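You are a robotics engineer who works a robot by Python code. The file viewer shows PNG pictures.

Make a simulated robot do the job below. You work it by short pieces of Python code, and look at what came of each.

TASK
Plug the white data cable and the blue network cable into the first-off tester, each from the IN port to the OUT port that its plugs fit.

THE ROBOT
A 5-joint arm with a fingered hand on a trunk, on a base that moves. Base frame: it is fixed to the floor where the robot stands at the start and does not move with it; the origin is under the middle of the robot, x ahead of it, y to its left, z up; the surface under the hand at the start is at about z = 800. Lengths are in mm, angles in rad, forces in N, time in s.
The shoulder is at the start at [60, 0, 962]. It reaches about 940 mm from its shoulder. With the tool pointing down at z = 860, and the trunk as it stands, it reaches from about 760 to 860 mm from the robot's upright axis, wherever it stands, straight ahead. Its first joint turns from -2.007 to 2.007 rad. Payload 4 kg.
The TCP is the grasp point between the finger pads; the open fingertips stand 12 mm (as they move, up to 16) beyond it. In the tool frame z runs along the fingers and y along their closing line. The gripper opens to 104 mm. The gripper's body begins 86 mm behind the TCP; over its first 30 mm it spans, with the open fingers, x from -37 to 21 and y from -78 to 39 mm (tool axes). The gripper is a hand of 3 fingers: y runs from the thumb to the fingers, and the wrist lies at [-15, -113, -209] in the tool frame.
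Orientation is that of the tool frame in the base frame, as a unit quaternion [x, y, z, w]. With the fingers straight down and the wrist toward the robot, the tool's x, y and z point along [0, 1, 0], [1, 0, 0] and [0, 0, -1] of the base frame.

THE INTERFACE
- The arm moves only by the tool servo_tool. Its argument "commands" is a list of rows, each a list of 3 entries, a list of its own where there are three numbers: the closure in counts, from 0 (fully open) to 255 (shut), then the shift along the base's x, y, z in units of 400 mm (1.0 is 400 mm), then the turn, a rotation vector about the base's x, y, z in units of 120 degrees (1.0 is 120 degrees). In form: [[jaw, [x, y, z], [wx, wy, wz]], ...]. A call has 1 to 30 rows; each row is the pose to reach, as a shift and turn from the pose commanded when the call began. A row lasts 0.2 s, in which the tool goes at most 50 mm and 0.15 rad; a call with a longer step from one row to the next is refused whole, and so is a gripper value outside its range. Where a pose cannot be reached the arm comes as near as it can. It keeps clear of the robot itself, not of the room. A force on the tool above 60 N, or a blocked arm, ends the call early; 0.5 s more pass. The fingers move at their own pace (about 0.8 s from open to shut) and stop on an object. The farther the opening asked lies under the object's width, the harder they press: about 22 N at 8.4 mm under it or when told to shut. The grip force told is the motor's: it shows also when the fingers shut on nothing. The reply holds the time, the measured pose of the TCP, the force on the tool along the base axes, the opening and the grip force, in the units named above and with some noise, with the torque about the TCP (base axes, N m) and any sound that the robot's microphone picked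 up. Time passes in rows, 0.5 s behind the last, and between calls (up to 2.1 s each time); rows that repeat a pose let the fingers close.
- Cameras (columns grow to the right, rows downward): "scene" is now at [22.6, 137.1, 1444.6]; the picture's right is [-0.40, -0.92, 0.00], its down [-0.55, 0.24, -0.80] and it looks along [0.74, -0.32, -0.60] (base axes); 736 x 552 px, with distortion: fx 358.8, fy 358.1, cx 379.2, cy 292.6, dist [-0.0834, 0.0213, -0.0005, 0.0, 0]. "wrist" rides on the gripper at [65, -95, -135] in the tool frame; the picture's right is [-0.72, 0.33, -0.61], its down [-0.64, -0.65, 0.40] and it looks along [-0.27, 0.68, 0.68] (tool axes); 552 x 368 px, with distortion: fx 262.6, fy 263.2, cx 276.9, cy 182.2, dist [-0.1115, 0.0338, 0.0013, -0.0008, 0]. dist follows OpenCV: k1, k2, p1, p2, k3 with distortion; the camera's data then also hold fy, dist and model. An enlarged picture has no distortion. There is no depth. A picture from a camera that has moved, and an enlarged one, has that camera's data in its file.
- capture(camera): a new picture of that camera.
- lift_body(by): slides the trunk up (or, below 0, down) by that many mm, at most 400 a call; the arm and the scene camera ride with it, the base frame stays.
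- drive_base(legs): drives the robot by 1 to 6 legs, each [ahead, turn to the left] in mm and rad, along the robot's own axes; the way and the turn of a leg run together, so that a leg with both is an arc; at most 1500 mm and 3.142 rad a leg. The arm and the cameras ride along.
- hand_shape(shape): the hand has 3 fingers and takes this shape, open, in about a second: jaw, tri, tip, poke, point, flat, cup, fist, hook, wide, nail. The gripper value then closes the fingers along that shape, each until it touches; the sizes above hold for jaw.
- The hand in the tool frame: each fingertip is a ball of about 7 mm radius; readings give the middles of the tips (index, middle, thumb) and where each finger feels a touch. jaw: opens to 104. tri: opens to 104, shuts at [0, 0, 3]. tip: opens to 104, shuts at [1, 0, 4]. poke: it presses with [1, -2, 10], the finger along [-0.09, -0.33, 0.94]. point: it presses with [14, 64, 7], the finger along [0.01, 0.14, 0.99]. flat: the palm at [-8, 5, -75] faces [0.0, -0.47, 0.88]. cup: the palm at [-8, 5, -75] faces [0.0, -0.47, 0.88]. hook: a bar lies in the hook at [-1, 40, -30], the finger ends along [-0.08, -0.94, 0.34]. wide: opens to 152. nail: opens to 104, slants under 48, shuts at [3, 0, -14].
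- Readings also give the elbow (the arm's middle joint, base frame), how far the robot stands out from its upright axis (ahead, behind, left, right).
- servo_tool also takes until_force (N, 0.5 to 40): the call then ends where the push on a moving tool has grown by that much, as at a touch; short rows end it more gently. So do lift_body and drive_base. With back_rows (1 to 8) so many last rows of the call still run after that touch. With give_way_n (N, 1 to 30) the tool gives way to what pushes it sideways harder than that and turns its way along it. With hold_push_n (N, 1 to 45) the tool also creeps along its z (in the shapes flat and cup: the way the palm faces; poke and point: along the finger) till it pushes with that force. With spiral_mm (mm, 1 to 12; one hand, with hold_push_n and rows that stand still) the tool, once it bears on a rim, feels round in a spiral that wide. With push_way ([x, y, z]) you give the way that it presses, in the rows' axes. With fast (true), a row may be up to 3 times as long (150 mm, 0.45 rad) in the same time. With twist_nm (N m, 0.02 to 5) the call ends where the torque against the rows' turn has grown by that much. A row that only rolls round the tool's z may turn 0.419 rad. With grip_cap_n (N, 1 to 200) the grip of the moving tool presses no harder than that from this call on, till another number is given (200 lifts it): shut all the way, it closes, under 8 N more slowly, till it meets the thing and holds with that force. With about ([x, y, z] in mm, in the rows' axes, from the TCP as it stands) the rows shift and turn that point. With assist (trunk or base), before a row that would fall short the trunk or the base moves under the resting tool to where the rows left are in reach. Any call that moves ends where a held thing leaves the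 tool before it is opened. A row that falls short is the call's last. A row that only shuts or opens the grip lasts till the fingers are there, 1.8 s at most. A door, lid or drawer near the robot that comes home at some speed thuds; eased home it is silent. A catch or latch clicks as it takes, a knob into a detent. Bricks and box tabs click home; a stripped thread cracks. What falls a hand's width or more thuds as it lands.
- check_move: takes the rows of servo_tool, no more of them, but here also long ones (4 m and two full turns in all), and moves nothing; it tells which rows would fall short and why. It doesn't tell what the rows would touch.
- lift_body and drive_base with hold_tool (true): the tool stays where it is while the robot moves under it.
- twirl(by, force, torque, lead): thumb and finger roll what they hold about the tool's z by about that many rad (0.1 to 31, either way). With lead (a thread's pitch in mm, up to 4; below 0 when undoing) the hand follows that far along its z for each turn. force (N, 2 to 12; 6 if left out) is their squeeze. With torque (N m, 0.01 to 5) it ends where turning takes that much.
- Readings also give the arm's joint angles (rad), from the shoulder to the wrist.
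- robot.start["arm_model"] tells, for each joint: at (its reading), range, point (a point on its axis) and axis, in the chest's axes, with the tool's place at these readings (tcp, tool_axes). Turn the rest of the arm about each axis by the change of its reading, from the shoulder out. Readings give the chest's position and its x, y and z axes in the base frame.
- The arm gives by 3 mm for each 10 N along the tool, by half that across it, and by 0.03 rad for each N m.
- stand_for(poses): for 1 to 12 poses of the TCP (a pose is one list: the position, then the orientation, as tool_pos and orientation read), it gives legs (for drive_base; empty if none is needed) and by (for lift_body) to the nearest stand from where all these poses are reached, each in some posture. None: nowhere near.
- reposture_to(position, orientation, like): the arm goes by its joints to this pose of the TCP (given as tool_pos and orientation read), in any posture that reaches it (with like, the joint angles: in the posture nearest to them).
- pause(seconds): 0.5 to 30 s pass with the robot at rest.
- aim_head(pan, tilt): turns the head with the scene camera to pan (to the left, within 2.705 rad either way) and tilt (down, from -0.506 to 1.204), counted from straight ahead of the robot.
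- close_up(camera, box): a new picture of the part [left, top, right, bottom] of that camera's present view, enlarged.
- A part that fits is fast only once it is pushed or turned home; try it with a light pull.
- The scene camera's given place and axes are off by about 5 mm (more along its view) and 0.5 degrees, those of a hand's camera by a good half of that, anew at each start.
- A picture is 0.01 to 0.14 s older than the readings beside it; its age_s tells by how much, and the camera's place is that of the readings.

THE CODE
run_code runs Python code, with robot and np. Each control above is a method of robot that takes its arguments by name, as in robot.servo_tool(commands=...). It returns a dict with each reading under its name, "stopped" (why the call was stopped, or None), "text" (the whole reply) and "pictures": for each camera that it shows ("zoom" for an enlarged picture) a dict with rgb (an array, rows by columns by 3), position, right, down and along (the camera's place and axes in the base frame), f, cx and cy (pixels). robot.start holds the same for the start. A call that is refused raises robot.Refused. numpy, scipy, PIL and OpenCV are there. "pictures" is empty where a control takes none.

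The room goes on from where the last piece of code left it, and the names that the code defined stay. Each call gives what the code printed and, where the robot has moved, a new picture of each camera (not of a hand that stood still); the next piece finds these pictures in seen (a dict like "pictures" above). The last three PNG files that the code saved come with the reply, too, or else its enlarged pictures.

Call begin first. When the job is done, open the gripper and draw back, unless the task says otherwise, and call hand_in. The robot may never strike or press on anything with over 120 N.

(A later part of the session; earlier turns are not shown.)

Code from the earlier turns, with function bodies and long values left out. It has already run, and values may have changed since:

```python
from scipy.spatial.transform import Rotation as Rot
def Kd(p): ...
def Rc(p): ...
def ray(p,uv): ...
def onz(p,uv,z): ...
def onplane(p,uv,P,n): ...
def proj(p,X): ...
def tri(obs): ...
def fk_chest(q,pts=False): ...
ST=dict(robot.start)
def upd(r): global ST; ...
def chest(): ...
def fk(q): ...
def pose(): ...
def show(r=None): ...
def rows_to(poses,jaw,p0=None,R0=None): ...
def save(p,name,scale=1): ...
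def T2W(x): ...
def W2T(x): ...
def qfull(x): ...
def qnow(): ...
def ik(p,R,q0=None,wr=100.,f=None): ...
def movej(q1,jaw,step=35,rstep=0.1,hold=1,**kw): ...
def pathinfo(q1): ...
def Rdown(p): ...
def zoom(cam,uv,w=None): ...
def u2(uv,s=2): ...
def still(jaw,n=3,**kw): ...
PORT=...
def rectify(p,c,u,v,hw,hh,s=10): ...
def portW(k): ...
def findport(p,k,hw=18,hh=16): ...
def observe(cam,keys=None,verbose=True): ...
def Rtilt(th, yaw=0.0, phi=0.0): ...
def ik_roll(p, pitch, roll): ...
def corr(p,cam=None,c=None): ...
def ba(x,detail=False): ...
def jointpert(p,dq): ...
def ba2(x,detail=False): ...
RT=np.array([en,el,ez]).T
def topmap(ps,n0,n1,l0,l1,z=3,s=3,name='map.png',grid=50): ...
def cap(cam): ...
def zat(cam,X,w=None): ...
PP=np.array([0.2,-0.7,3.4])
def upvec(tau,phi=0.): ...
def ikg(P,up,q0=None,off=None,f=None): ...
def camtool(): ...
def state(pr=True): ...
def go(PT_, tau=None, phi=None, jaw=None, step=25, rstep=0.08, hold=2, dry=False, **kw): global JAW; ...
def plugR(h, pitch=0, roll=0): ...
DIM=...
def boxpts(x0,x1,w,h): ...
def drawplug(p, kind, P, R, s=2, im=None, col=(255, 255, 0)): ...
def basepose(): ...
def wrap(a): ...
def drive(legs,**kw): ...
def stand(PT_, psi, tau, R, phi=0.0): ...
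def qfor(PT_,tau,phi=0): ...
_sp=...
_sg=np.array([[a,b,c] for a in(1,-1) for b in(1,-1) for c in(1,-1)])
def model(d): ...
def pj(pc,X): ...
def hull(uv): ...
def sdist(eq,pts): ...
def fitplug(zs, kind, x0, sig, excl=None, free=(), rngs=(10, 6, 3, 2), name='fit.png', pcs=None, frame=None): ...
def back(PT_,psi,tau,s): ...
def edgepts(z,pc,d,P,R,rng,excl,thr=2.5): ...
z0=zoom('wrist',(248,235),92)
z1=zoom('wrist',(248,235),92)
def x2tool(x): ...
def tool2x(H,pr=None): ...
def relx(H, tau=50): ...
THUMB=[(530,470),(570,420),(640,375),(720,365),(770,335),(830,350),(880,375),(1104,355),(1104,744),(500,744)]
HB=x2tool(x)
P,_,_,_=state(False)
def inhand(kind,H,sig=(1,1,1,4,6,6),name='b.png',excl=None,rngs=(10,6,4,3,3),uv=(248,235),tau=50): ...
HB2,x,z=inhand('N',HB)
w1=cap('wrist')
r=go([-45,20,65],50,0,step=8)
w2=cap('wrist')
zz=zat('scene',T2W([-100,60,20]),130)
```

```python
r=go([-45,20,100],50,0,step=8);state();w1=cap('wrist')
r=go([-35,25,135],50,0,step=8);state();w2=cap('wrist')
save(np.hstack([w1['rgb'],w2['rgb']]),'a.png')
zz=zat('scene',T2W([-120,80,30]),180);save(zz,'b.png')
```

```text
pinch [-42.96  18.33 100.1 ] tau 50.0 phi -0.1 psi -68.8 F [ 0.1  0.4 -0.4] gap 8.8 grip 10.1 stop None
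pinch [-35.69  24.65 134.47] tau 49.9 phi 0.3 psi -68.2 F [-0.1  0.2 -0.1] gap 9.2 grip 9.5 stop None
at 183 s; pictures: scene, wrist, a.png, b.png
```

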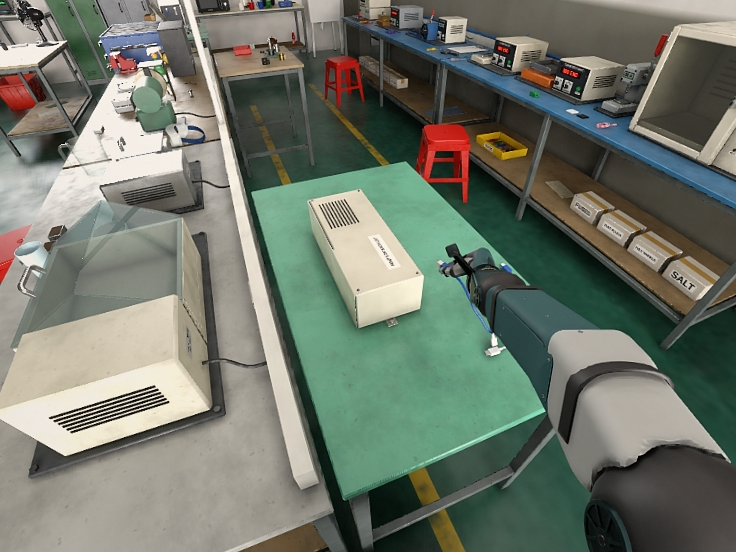

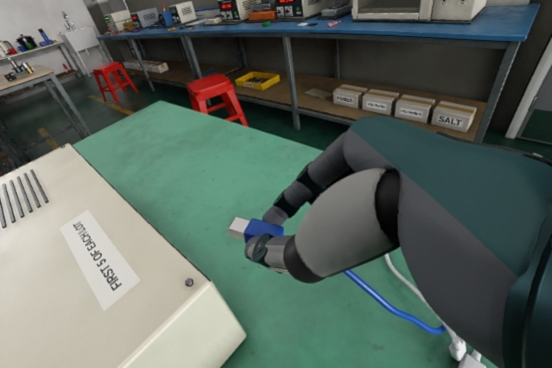

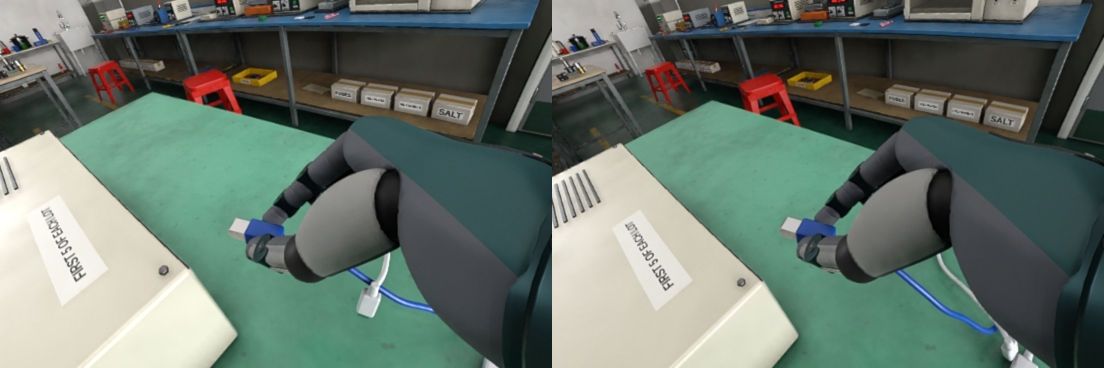

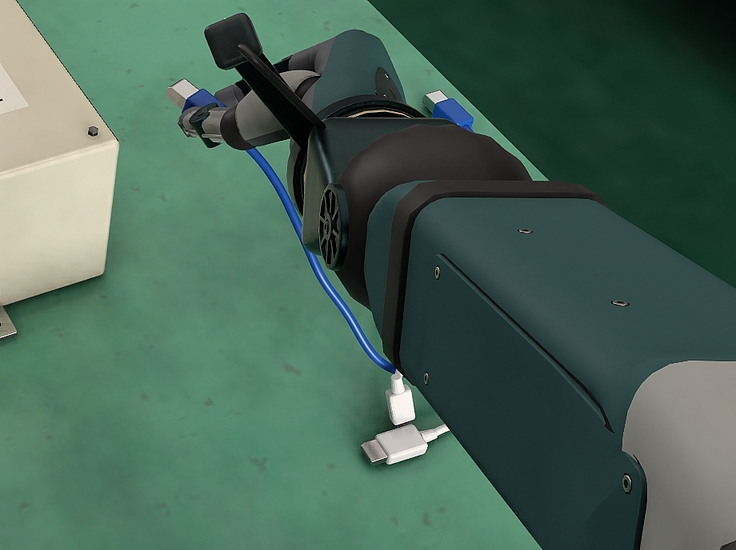

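```python
z=zoom('wrist',(440,325),130);save(z,'a.png',2)
zz=zat('scene',T2W([-95,135,10]),61);save(zz,'b.png')
```

```text
at 183 s; pictures: a.png, b.png
```

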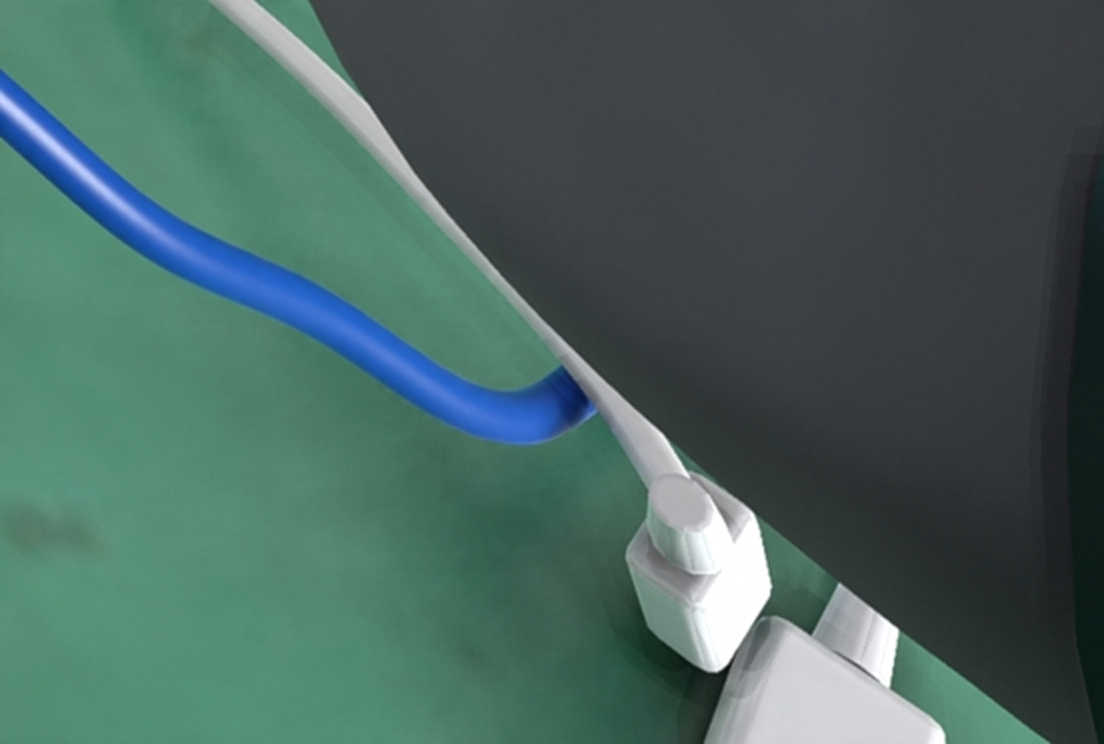

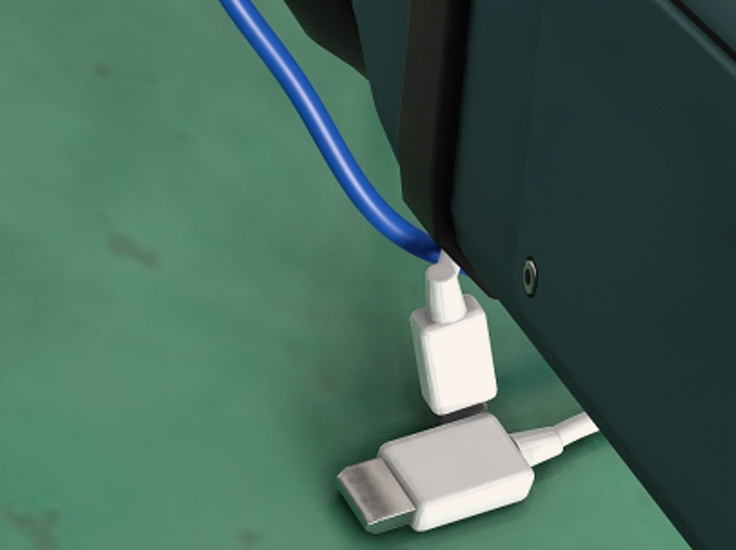

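```python
for P in ([-10,110,135],[20,190,125],[60,215,115]):
    r=go(P,50,0,step=12);state()
zz=zat('scene',T2W([-100,140,30]),200);save(zz,'b.png')
```

```text
pinch [-10.21 110.95 134.85] tau 50.2 phi -0.1 psi -69.4 F [-0.5  0.6 -0.1] gap 8.4 grip 10.2 stop None
pinch [ 20.06 189.55 124.43] tau 49.7 phi -0.1 psi -69.7 F [0.2 0.5 0.3] gap 10.7 grip 9.6 stop None
pinch [ 59.79 214.05 115.04] tau 50.2 phi 0.2 psi -67.2 F [ 0.2  0.7 -0.1] gap 10.7 grip 10.2 stop None
at 192 s; pictures: scene, wrist, b.png
```

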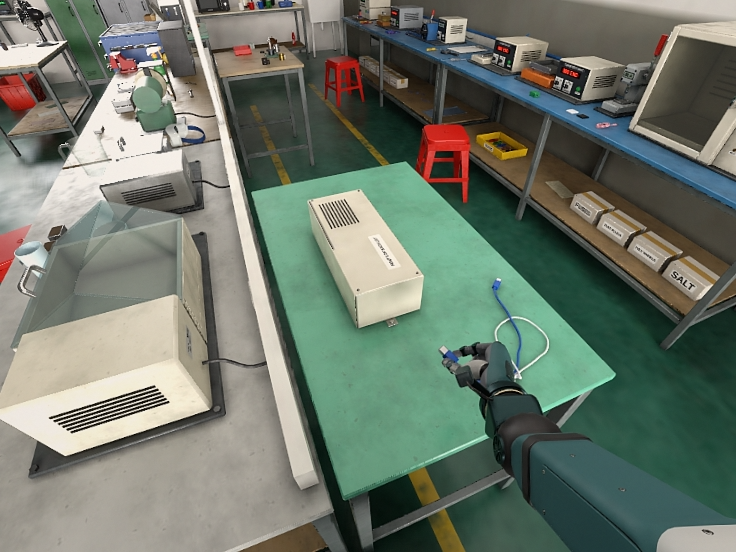

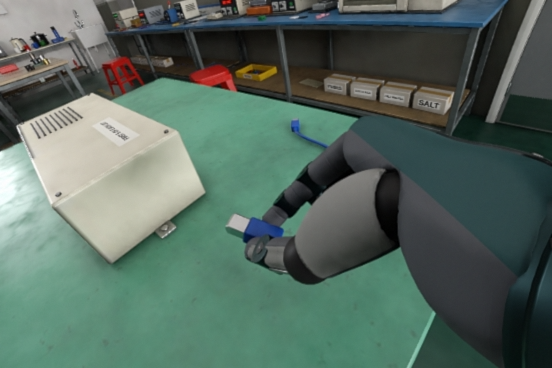

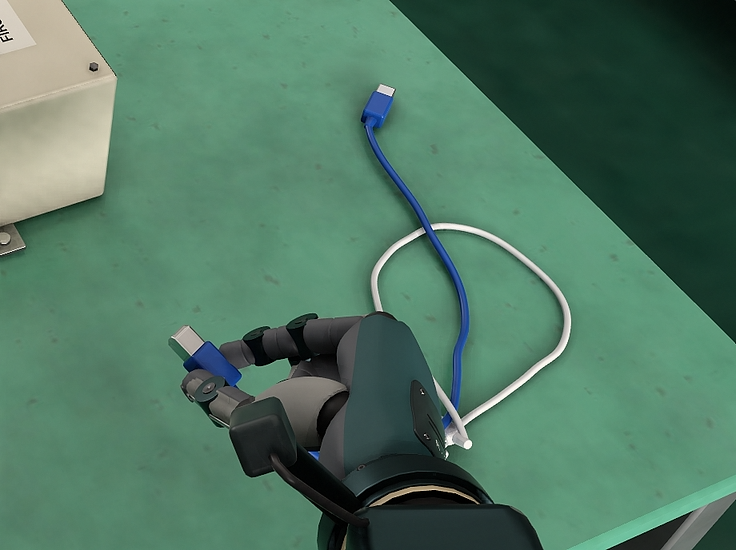

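```python
z=zoom('wrist',(248,235),92);save(z,'a.png',2)
for P in ([10,170,120],[-45,60,110],[-75,-30,70]):
    r=go(P,50,0,step=12);state()
zz=zat('scene',T2W([-130,100,10]),200);save(zz,'b.png')
z=zoom('wrist',(248,235),92);save(z,'c.png',2)
```

```text
pinch [ 10.39 171.47 120.19] tau 50.2 phi -0.1 psi -70.0 F [-0.  -0.1  0.1] gap 10.7 grip 9.9 stop None
pinch [-45.11  59.73 112.1 ] tau 49.9 phi -0.1 psi -70.2 F [0.3 0.1 0.7] gap 10.7 grip 10.1 stop None
pinch [-75.12 -30.25  68.31] tau 50.0 phi 0.0 psi -69.5 F [-0.3 -0.3  0.2] gap 10.7 grip 9.6 stop None
at 200 s; pictures: scene, wrist, a.png, b.png, c.png
```

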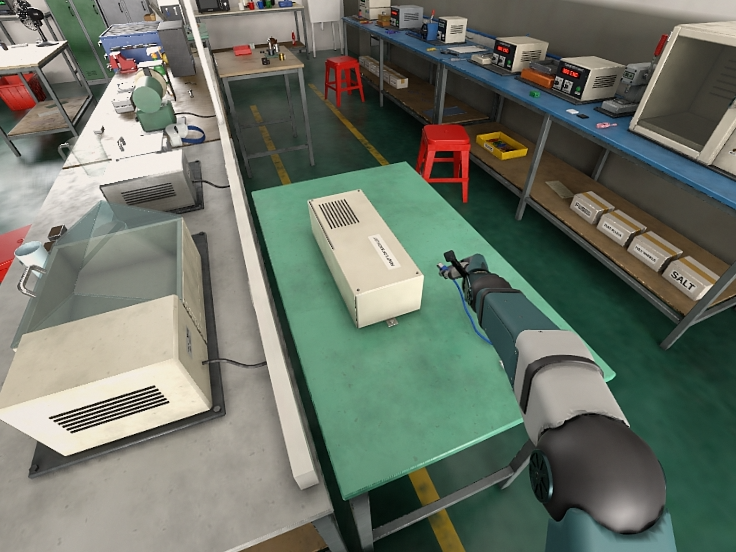

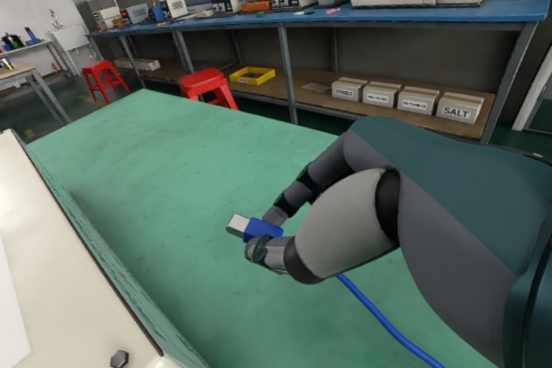

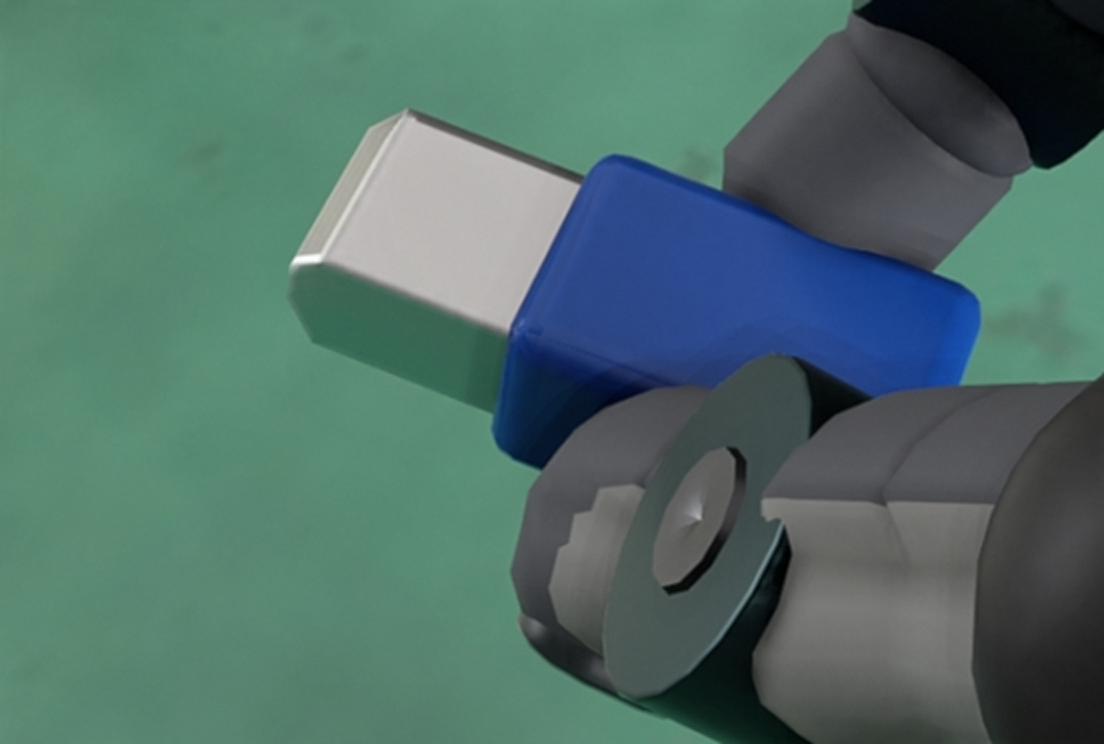

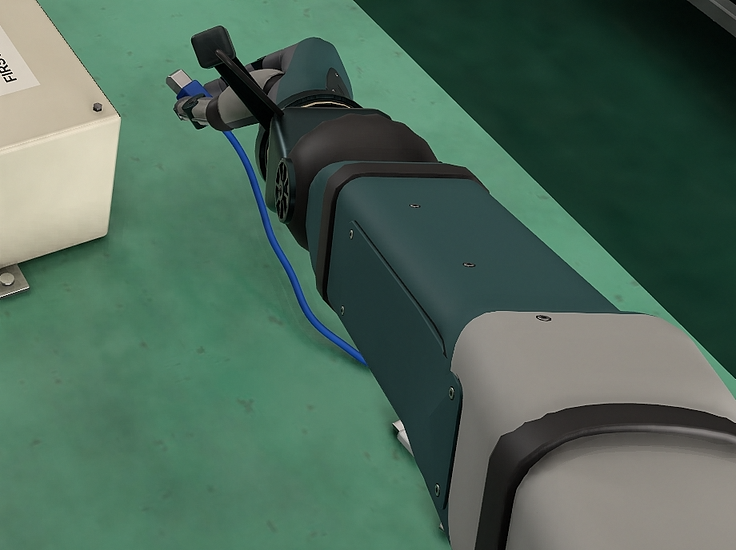

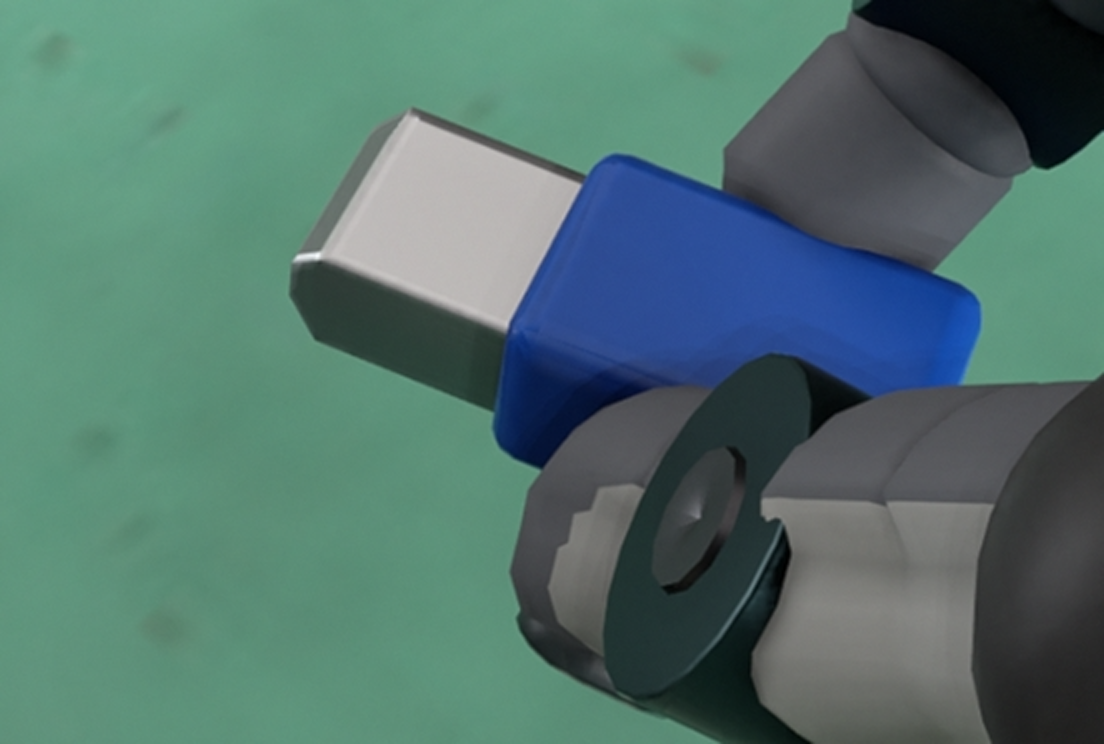

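```python
HOLD=[-65,-30,40]
r=go(HOLD,50,0,step=12)
for i in range(8):
    r=drive([[47,0]])
    if r['stopped']: break
    r=go(HOLD,50,0,step=15,hold=1);state()
r=upd(robot.aim_head(pan=1.7,tilt=0.8))
zz=zat('scene',T2W([-130,100,10]),200);save(zz,'b.png')
```

```text
base (array([240.087, 748.327]), np.float64(176.18300961712256)) [1242.3, 193.4, 2.645] [1243.3, 191.3, 961.9] None
pinch [-65.33 -30.15  39.55] tau 50.0 phi -0.1 psi -65.8 F [ 0.2 -0.2 -0.7] gap 10.7 grip 10.3 stop None
base (array([191.956, 752.921]), np.float64(176.17797621969942)) [1200.9, 216.2, 2.644] [1201.5, 215.6, 962.1] None
pinch [-65.04 -28.66  39.16] tau 50.0 phi -0.1 psi -62.5 F [-0.2 -0.1 -0.1] gap 10.7 grip 9.8 stop None
base (array([145.246, 754.426]), np.float64(176.1958141212941)) [1162.6, 236.1, 2.645] [1159.7, 236.5, 962.3] None
pinch [-65.89 -30.41  39.52] tau 50.1 phi -0.1 psi -59.3 F [-0.1 -0.  -0.4] gap 10.7 grip 9.9 stop None
base (array([ 97.597, 758.692]), np.float64(176.22142371535818)) [1121.2, 259.1, 2.648] [1118.2, 260.3, 962.1] None
pinch [-63.69 -31.55  40.88] tau 50.1 phi -0.1 psi -55.9 F [-0.3  0.3 -0.1] gap 10.7 grip 10.0 stop None
base (array([ 50.511, 761.015]), np.float64(176.2419974381716)) [1076.5, 279.8, 2.643] [1076.4, 282.1, 962.1] None
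pinch [-64.59 -30.15  39.55] tau 49.9 phi -0.2 psi -52.5 F [ 0.2 -0.  -0.6] gap 10.7 grip 9.7 stop None
base (array([  4.536, 764.51 ]), np.float64(176.28041247205692)) [1035.9, 304.6, 2.65] [1036.1, 304.5, 961.0] None
pinch [-63.83 -28.29  39.56] tau 49.8 phi -0.2 psi -49.2 F [ 0.4 -0.4  0.4] gap 10.7 grip 9.9 stop None
base (array([-43.673, 768.078]), np.float64(176.29321785950324)) [993.5, 325.8, 2.647] [993.8, 327.9, 962.5] None
pinch [-64.97 -29.68  40.04] tau 49.9 phi 0.3 psi -45.7 F [ 0.4  0.4 -0.1] gap 10.7 grip 10.0 stop None
base (array([-89.458, 771.88 ]), np.float64(176.32155423416123)) [953.0, 349.0, 2.647] [953.8, 350.5, 963.0] None
pinch [-64.38 -30.8   40.66] tau 50.0 phi 0.0 psi -42.3 F [-0.6  0.3 -0.2] gap 10.7 grip 9.2 stop None
at 223 s; pictures: scene, wrist, b.png
```

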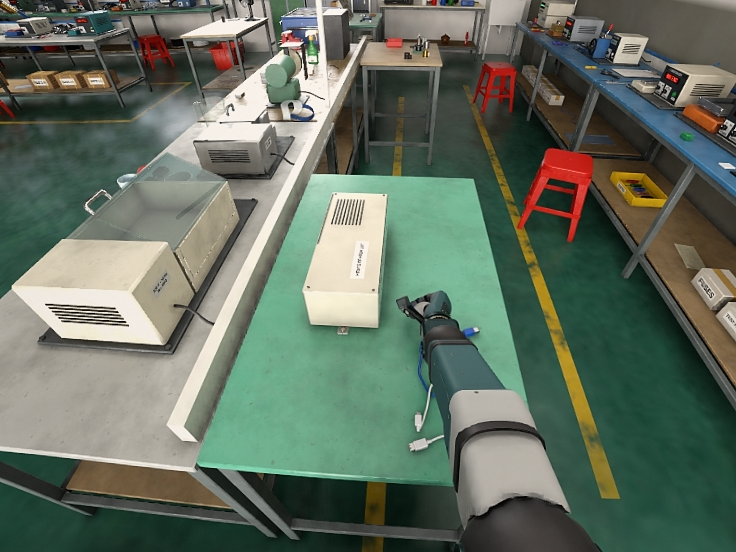

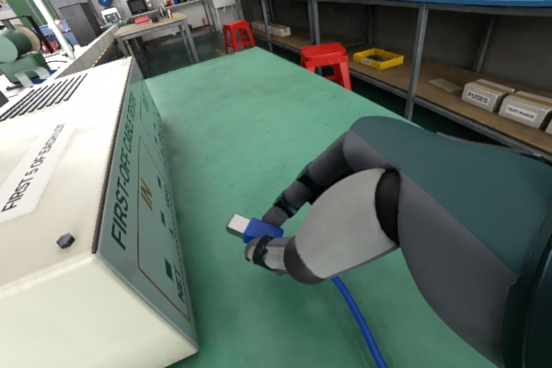

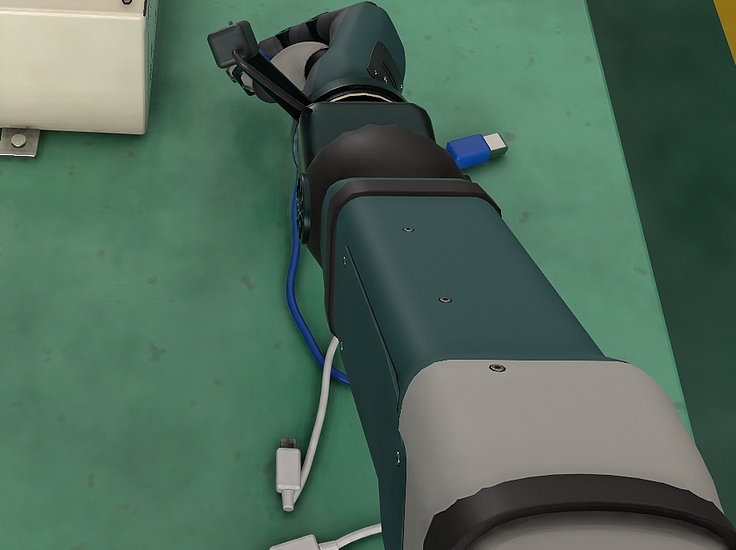

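```python
HOLD=[-85,-35,35]
r=go(HOLD,50,0,step=12)
for i in range(6):
    r=drive([[95.4,8.62]])
    if r['stopped']: break
    r=go(HOLD,50,0,step=15,hold=1);state()
r=upd(robot.aim_head(pan=1.5,tilt=0.8))
zz=zat('scene',T2W([-130,100,10]),200);save(zz,'b.png')
```

```text
base (array([-184.782,  769.941]), np.float64(-175.02430871838044)) [870.1, 389.6, 2.793] [866.4, 388.6, 962.0] None
pinch [-86.44 -35.52  35.57] tau 49.8 phi 0.0 psi -37.1 F [ 0.3 -0.1 -0.7] gap 11.0 grip 10.2 stop None
base (array([-278.003,  754.108]), np.float64(-166.41458804713625)) [777.8, 416.2, 2.947] [775.1, 413.2, 962.2] None
pinch [-84.28 -35.88  34.11] tau 49.8 phi -0.1 psi -30.3 F [ 0.1  0.4 -0.9] gap 11.0 grip 10.1 stop None
base (array([-368.82 ,  725.401]), np.float64(-158.06106757892186)) [679.8, 424.8, 3.093] [680.6, 425.1, 962.0] None
pinch [-84.76 -35.27  34.06] tau 49.9 phi -0.0 psi -23.7 F [ 1.1  0.7 -0.6] gap 10.6 grip 9.8 stop None
base (array([-454.413,  682.476]), np.float64(-149.4843880035888)) [580.0, 420.7, -3.037] [584.9, 421.9, 961.9] None
pinch [-83.83 -35.5   34.88] tau 49.8 phi -0.1 psi -16.8 F [0.1 0.5 0.4] gap 10.6 grip 9.7 stop None
base (array([-532.998,  627.915]), np.float64(-141.09335463277654)) [492.2, 406.1, -2.897] [490.7, 405.2, 962.6] None
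pinch [-84.59 -35.5   33.48] tau 49.7 phi 0.0 psi -10.2 F [ 0.3 -0.2  0.1] gap 10.6 grip 10.2 stop None
base (array([-601.585,  562.874]), np.float64(-132.48270863086643)) [399.5, 374.2, -2.746] [401.2, 374.8, 961.6] None
pinch [-85.15 -35.2   33.67] tau 50.0 phi 0.1 psi -3.3 F [0.2 0.3 0.1] gap 10.6 grip 9.6 stop None
at 242 s; pictures: scene, wrist, b.png
```

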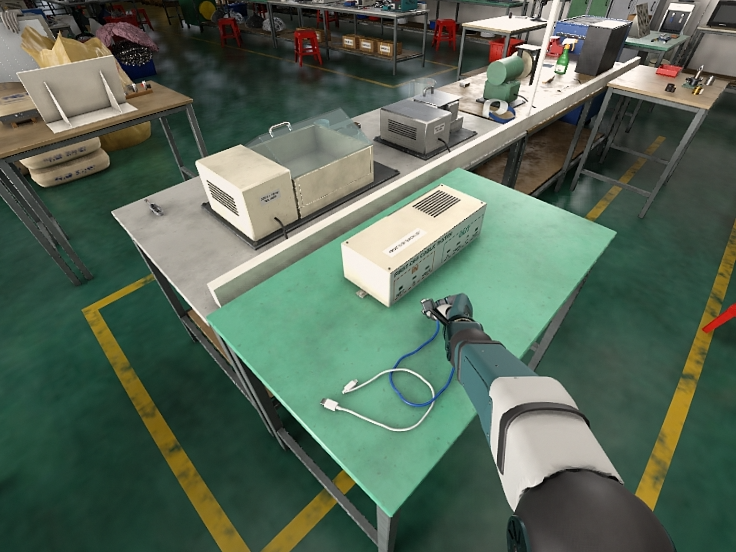

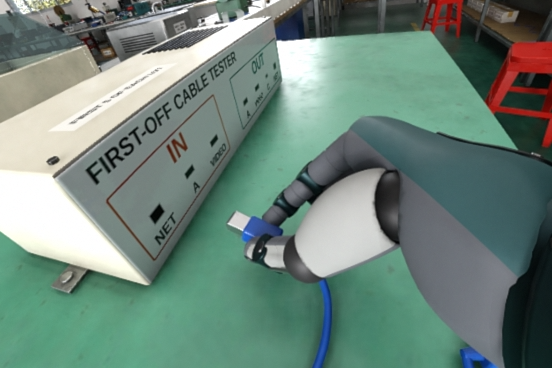

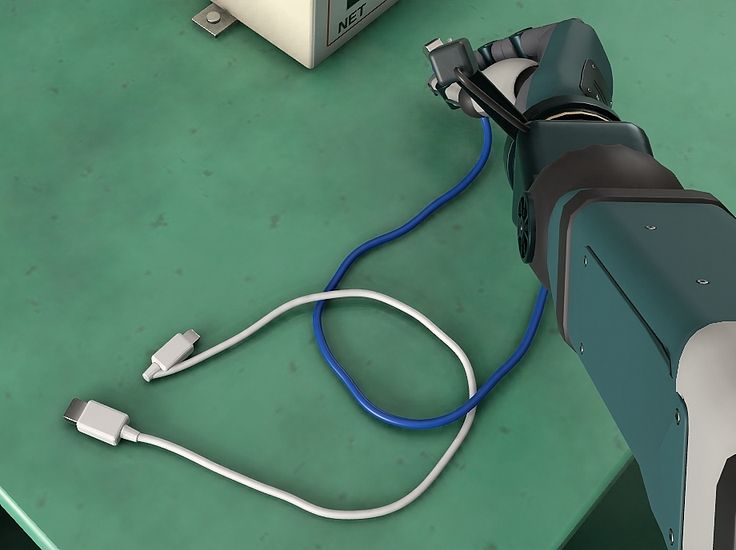

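```python
def model(d):
    h=np.array([d['L']/2,d['W']/2,d['H']/2])-d['r']
    B=(_sg[:,None,:]*(h+d['r']*_sp)[None]).reshape(-1,3)-[d['L']/2,0,0]
    M=[]
    for x,t,ty in ((0,0,0),(d['l']-d['c'],0,0),(d['l'],d['t'],d['ty'])):
        for sy in(1,-1):
            for sz in(1,-1):
                for a in np.radians([0,45,90]): M.append([x,sy*(d['w']/2-ty-d['rc']+d['rc']*np.cos(a)),sz*(d['h']/2-t-d['rc']+d['rc']*np.sin(a))])
    C=np.array([[x,r*np.cos(a),r*np.sin(a)] for x,r in((-d['L'],3.8),(-d['L']-25,6)) for a in np.linspace(0,6.28,12)])
    return B,np.array(M),C
DIM['N'].update(c=2,t=2,ty=0.6,l=13.5,rc=0.3);DIM['A']['ty']=0.6;DIM['C']['ty']=0.6
def rel2H(v,tau=50):
    R=RT.T@Rtilt(np.radians(tau));return R.T@np.array(v[:3])+PP,R.T@plugR(*v[3:6])
z=zoom('wrist',(248,235),92)
IDX=[(715,150),(740,100),(1020,150),(950,285),(830,265),(715,215)]
x=fitplug([z],'N',tool2x(rel2H([14,-0.7,2,-3,20,0])),[1,1,2,5,10,6],excl=[[THUMB,IDX]],rngs=(16,10,6,4,3,3),free=('l','w','h','c','t','ty'),name='a.png')
HB2=x2tool(x);print(relx(HB2))
```

```text
fit [-70.28 -37.44  35.7   -7.39  20.32   1.04  12.34  12.33   7.9    1.12   3.04  -0.31] sd [0.12 0.18 0.24 0.24 0.37 0.86 0.13 0.28 0.46 0.15 0.4  0.19] med res 0.38 199
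[14.997 -1.411  2.16  -4.148 20.314  1.147]
at 242 s; pictures: a0.png
```

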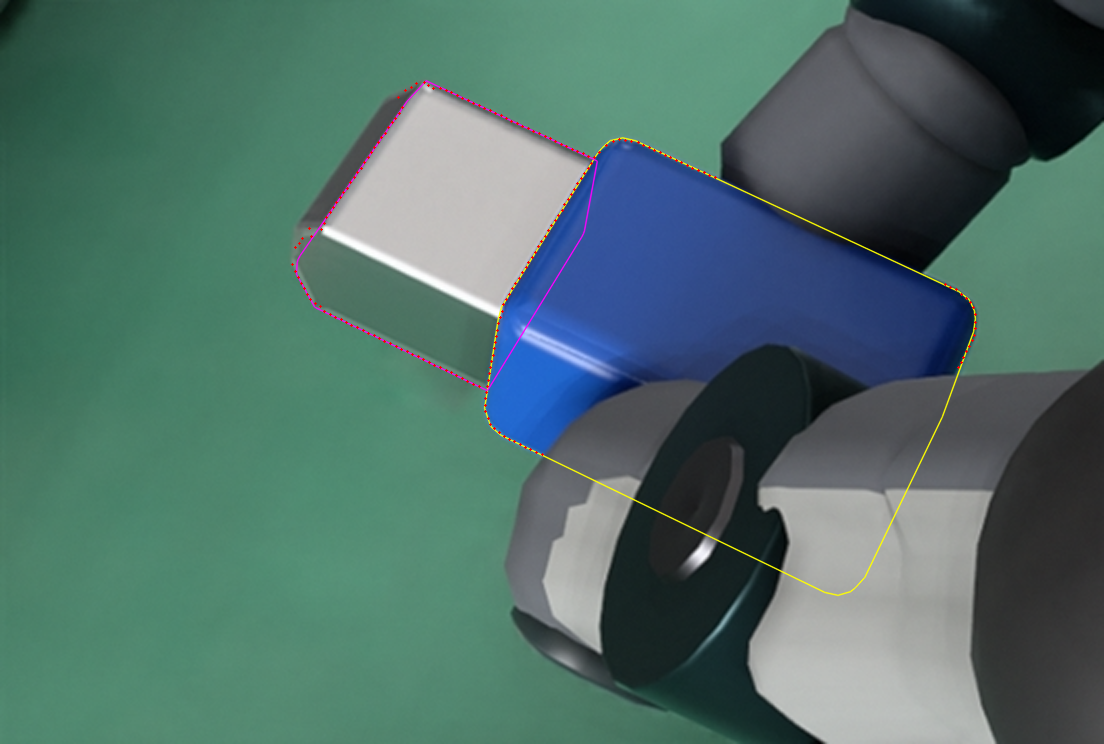

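```python
DIM['N'].update(l=13.3,c=2,t=2,ty=0.5,w=12,h=8.1)
r=go([-70,-35,18],50,0,step=8);state()
r=still(255,4,grip_cap_n=3);state()
r=go([-70,-35,8.8],50,0,step=1,until_force=5);state();print(r.get('touch'))
HB2,x,z=inhand('N',rel2H([14,-1,-2,-3,4,0]),sig=(1,1,1,5,10,6),excl=[THUMB,IDX],rngs=(16,10,6,4,3,3))
```

```text
pinch [-70.87 -35.44  18.37] tau 50.2 phi 0.0 psi -2.6 F [0.  0.1 0.7] gap 10.6 grip 10.2 stop None
pinch [-68.18 -34.55  16.55] tau 50.1 phi -0.1 psi -2.5 F [-0.7  0.1  0.5] gap 9.2 grip 2.8 stop None
pinch [-72.19 -36.06  11.67] tau 50.2 phi 0.0 psi -2.7 F [-0.4 -0.1  0.9] gap 9.2 grip 2.8 stop None
[[0.9, 7.4, 3.0], None, [1.4, -7.4, 3.1]]
fit [-57.67 -38.08  10.59  -7.93   5.15   0.48] sd [0.14 0.17 0.23 0.22 0.22 0.61] med res 0.47 185
in hand [14.59 -1.34 -1.13 -5.23  4.97  0.47]
at 247 s; pictures: scene, wrist, b0.png
```

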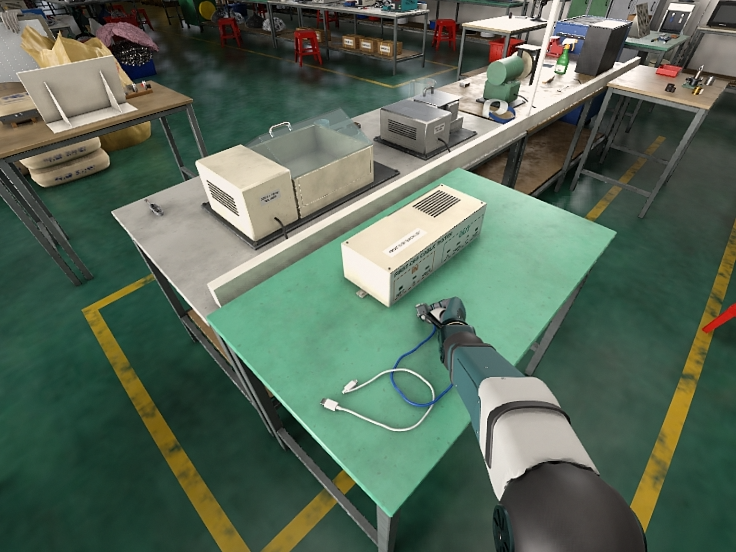

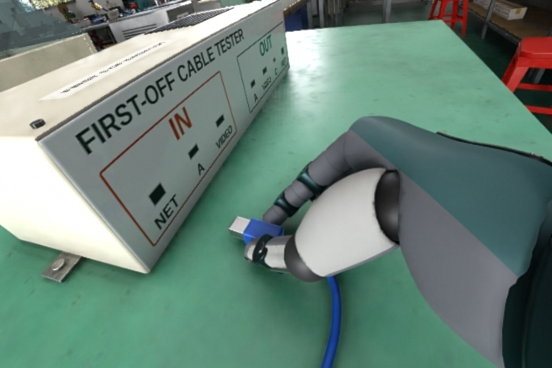

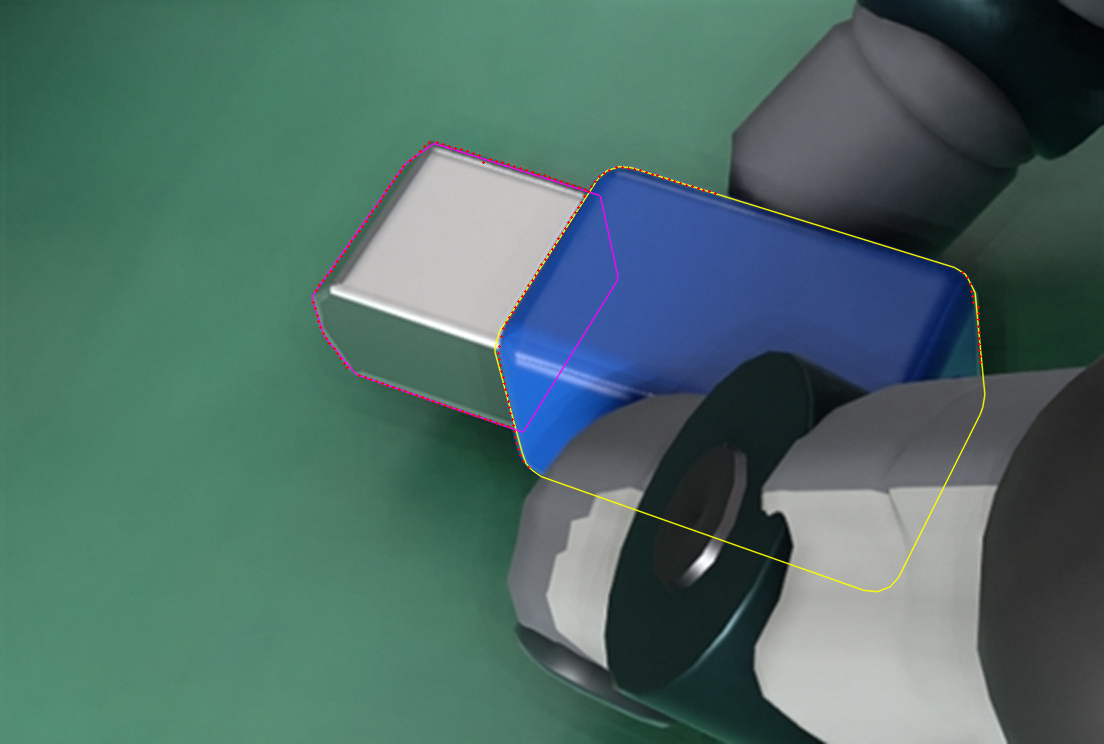

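```python
def settle(t=0.8):
    return upd(robot.pause(seconds=t))
settle();P,_,_,_=state()
r=go(P+[0,0,-4],step=0.7,until_force=3);settle();state();print(r.get('touch'),ST.get('mean force'))
HB2,x,z=inhand('N',HB2,sig=(1,1,1,5,10,6),excl=[THUMB,IDX],rngs=(10,6,4,3,3),name=None)
r=still(255,6,grip_cap_n=200);state()
HB2,x,z=inhand('N',HB2,sig=(1,1,1,5,10,6),excl=[THUMB,IDX],rngs=(10,6,4,3,3))
```

```text
pinch [-72.2  -36.06  11.66] tau 50.2 phi -0.0 psi -2.7 F [-0.3  1.   0.7] gap 9.2 grip 2.9 stop None
STOP stopped in row 6: the force on the tool changed by as much as was asked; the commanded pose now lies on the row's line, as far along as the tool got
pinch [-71.67 -35.84   9.48] tau 50.1 phi 0.0 psi -2.6 F [-0.5 -1.2  1.8] gap 9.3 grip 3.1 stop None
[[0.4, 7.3, 5.7], None, [-0.3, -8.1, 4.5]] [-0.19, -0.25, 1.45]
fit [-57.72 -37.69   7.29  -7.97  -2.33  -1.81] sd [0.17 0.22 0.3  0.27 0.21 0.62] med res 0.72 177
in hand [14.02 -1.2  -2.21 -5.35 -2.39 -1.79]
pinch [-71.54 -35.86   9.26] tau 50.1 phi 0.0 psi -2.6 F [0.3 0.  0.6] gap 11.7 grip 10.0 stop None
fit [-57.83 -37.72   7.57  -7.44  -1.36  -2.  ] sd [0.17 0.22 0.3  0.27 0.2  0.58] med res 0.46 178
in hand [13.78 -1.23 -1.7  -4.82 -1.42 -1.99]
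at 252 s; pictures: scene, wrist, b0.png
```

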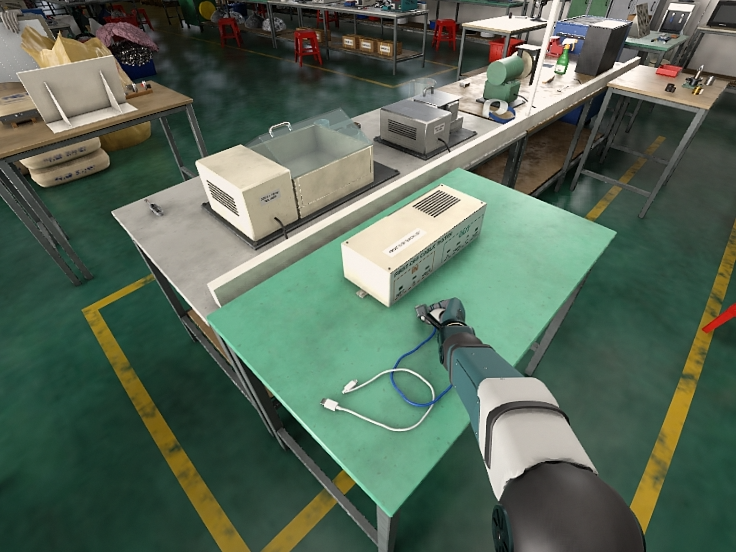

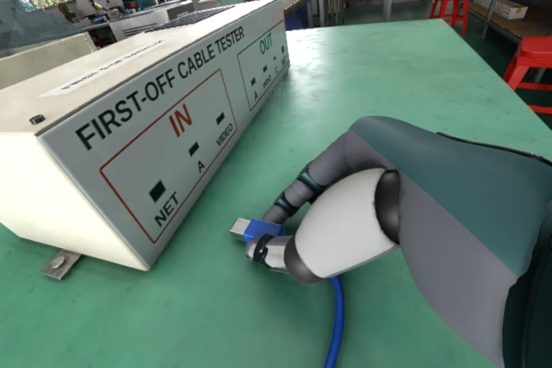

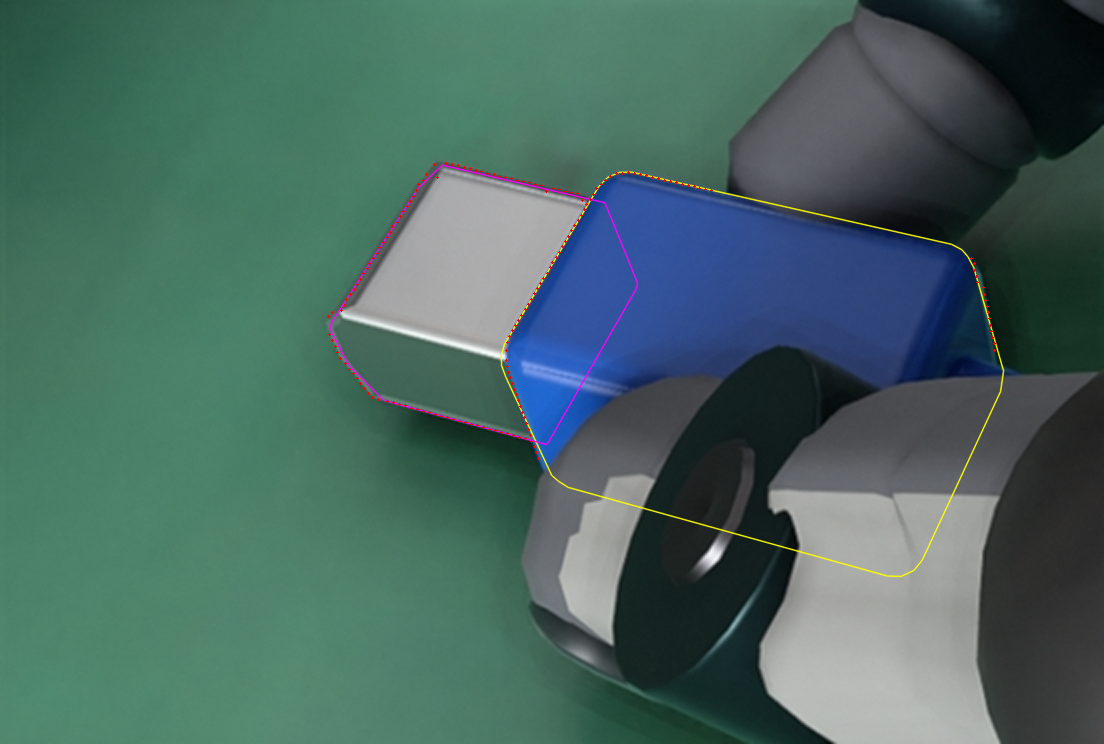

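```python
r=go([-60,-30,42],50,0,step=8)
r=drive([[60,2]])
r=go([-40,-34,42.5],50,0,step=10);settle();state()
def portfix(keys):
    # offset (l,z) of the ports as this camera pose sees them on the face plane
    f=cap('wrist');out={}
    for k in keys:
        uv=proj(corr(f),portW(k))
        if not(15<uv[0]<537 and 15<uv[1]<353): continue
        z=zoom('wrist',uv);b,im=findport(corr(z),k,12,9)
        if b is not None: out[k]=(W2T(b[1])[1:]-PORT[k][:2]).round(2).tolist()+[float(b[2]),float(b[3])]
    print('ports',out);return out
po=portfix(['iN','iA','iV','oA','oN'])
HB2,x,z=inhand('N',HB2,sig=(.7,.7,.7,4,6,4),excl=[THUMB,IDX],rngs=(10,6,4,3,3))
```

```text
base (array([-641.146,  518.241]), np.float64(-130.47151170362804)) [347.3, 354.5, -2.705] [346.6, 350.8, 961.6] None
pinch [-41.88 -33.84  42.  ] tau 49.9 phi -0.2 psi 3.1 F [-0.7 -0.3 -0.5] gap 11.2 grip 9.7 stop None
ports {'iN': [1.15, 2.0, 13.0, 8.9], 'iA': [1.15, 1.99, 13.2, 5.7], 'iV': [1.03, 1.84, 15.2, 5.6], 'oA': [0.9, 1.82, 13.4, 5.7], 'oN': [0.35, 1.69, 13.0, 9.1]}
fit [-27.19 -34.72  40.44  -0.58   3.66   1.18] sd [0.11 0.12 0.18 0.19 0.18 0.51] med res 0.35 180
in hand [14.63 -1.67 -1.52 -3.64  3.8   0.99]
at 258 s; pictures: scene, wrist, b0.png
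```

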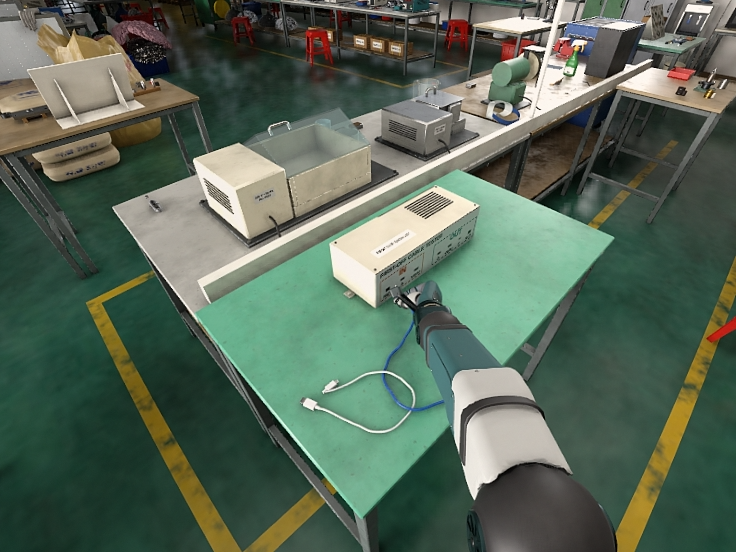

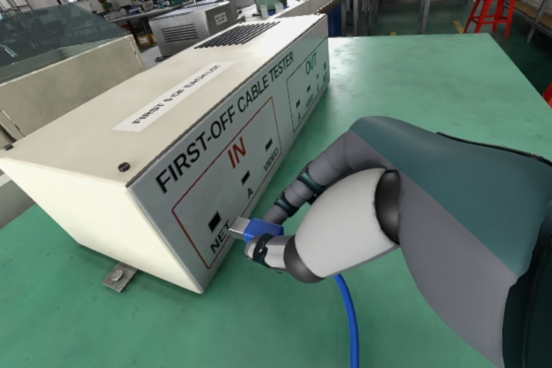

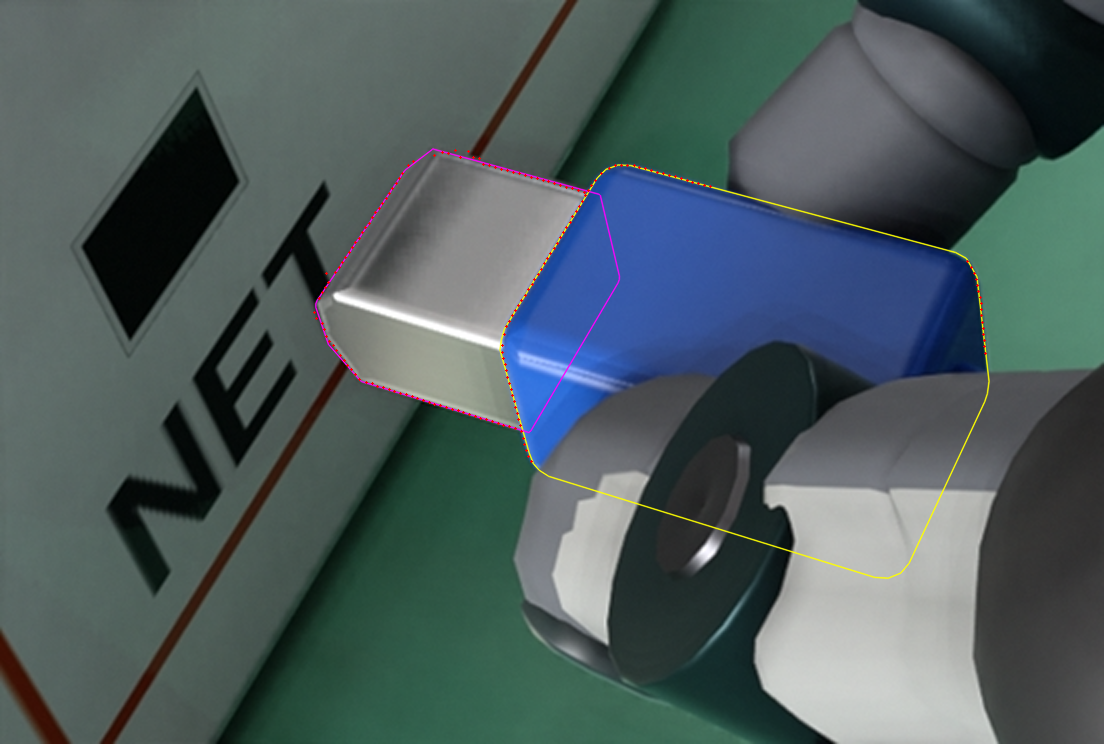

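```python
def tipof(x,kind): return x[:3]+plugR(*x[3:6])[:,0]*DIM[kind]['l']
def measure(kind,H,key,keys,excl=None,name='b.png',sig=(.7,.7,.7,4,6,4),rngs=(8,5,3,3),tau=50):
    po=portfix(keys);H,x,z=inhand(kind,H,sig=sig,excl=excl or [THUMB,IDX],rngs=rngs,name=name,tau=tau)
    o=np.array(po[key][:2]) if key in po else np.mean([v[:2] for v in po.values()],0)
    e=tipof(x,kind)-np.r_[0,PORT[key][:2]+o];print('TIP rel port',e.round(2),'angles',x[3:6].round(1));return H,x,e
r=go([-36,-33.3,44],47,-0.5,step=5);settle();state()
HB2,x,e=measure('N',HB2,'iN',['iN','iA','iV'],name=None)
P,_,_,_=state(False);r=go(P-e+[-4,0,0],step=2);settle();state()
HB2,x,e=measure('N',HB2,'iN',['iN','iA','iV'])
```

```text
pinch [-34.7  -33.73  43.8 ] tau 47.3 phi -0.2 psi 4.7 F [-1.   0.5 -0.3] gap 11.2 grip 10.1 stop None
ports {'iN': [2.3, 4.05, 12.7, 8.8], 'iA': [3.23, 4.04, 12.9, 5.6], 'iV': [4.36, 4.2, 14.8, 5.5]}
fit [-20.02 -34.3   41.72   0.58   1.64   1.53] sd [0.1  0.12 0.17 0.18 0.19 0.52] med res 0.45 179
in hand [14.67 -1.78 -1.38 -4.1   4.38  1.5 ]
TIP rel port [-6.73 -1.47 -2.26] angles [0.6 1.6 1.5]
pinch [-32.44 -33.39  46.4 ] tau 47.3 phi -0.2 psi 4.8 F [-0.8  0.3  0. ] gap 11.2 grip 10.8 stop None
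ports {'iN': [1.58, 3.44, 12.8, 7.7], 'iA': [2.01, 3.18, 13.0, 5.6], 'iV': [2.99, 3.47, 14.9, 5.6]}
fit [-17.74 -33.89  44.5    0.58   2.     1.41] sd [0.11 0.12 0.18 0.2  0.2  0.55] med res 0.46 182
in hand [14.68 -1.74 -1.2  -4.22  4.72  1.37]
TIP rel port [-4.45 -0.33  1.22] angles [0.6 2.  1.4]
at 262 s; pictures: scene, wrist, b0.png
```

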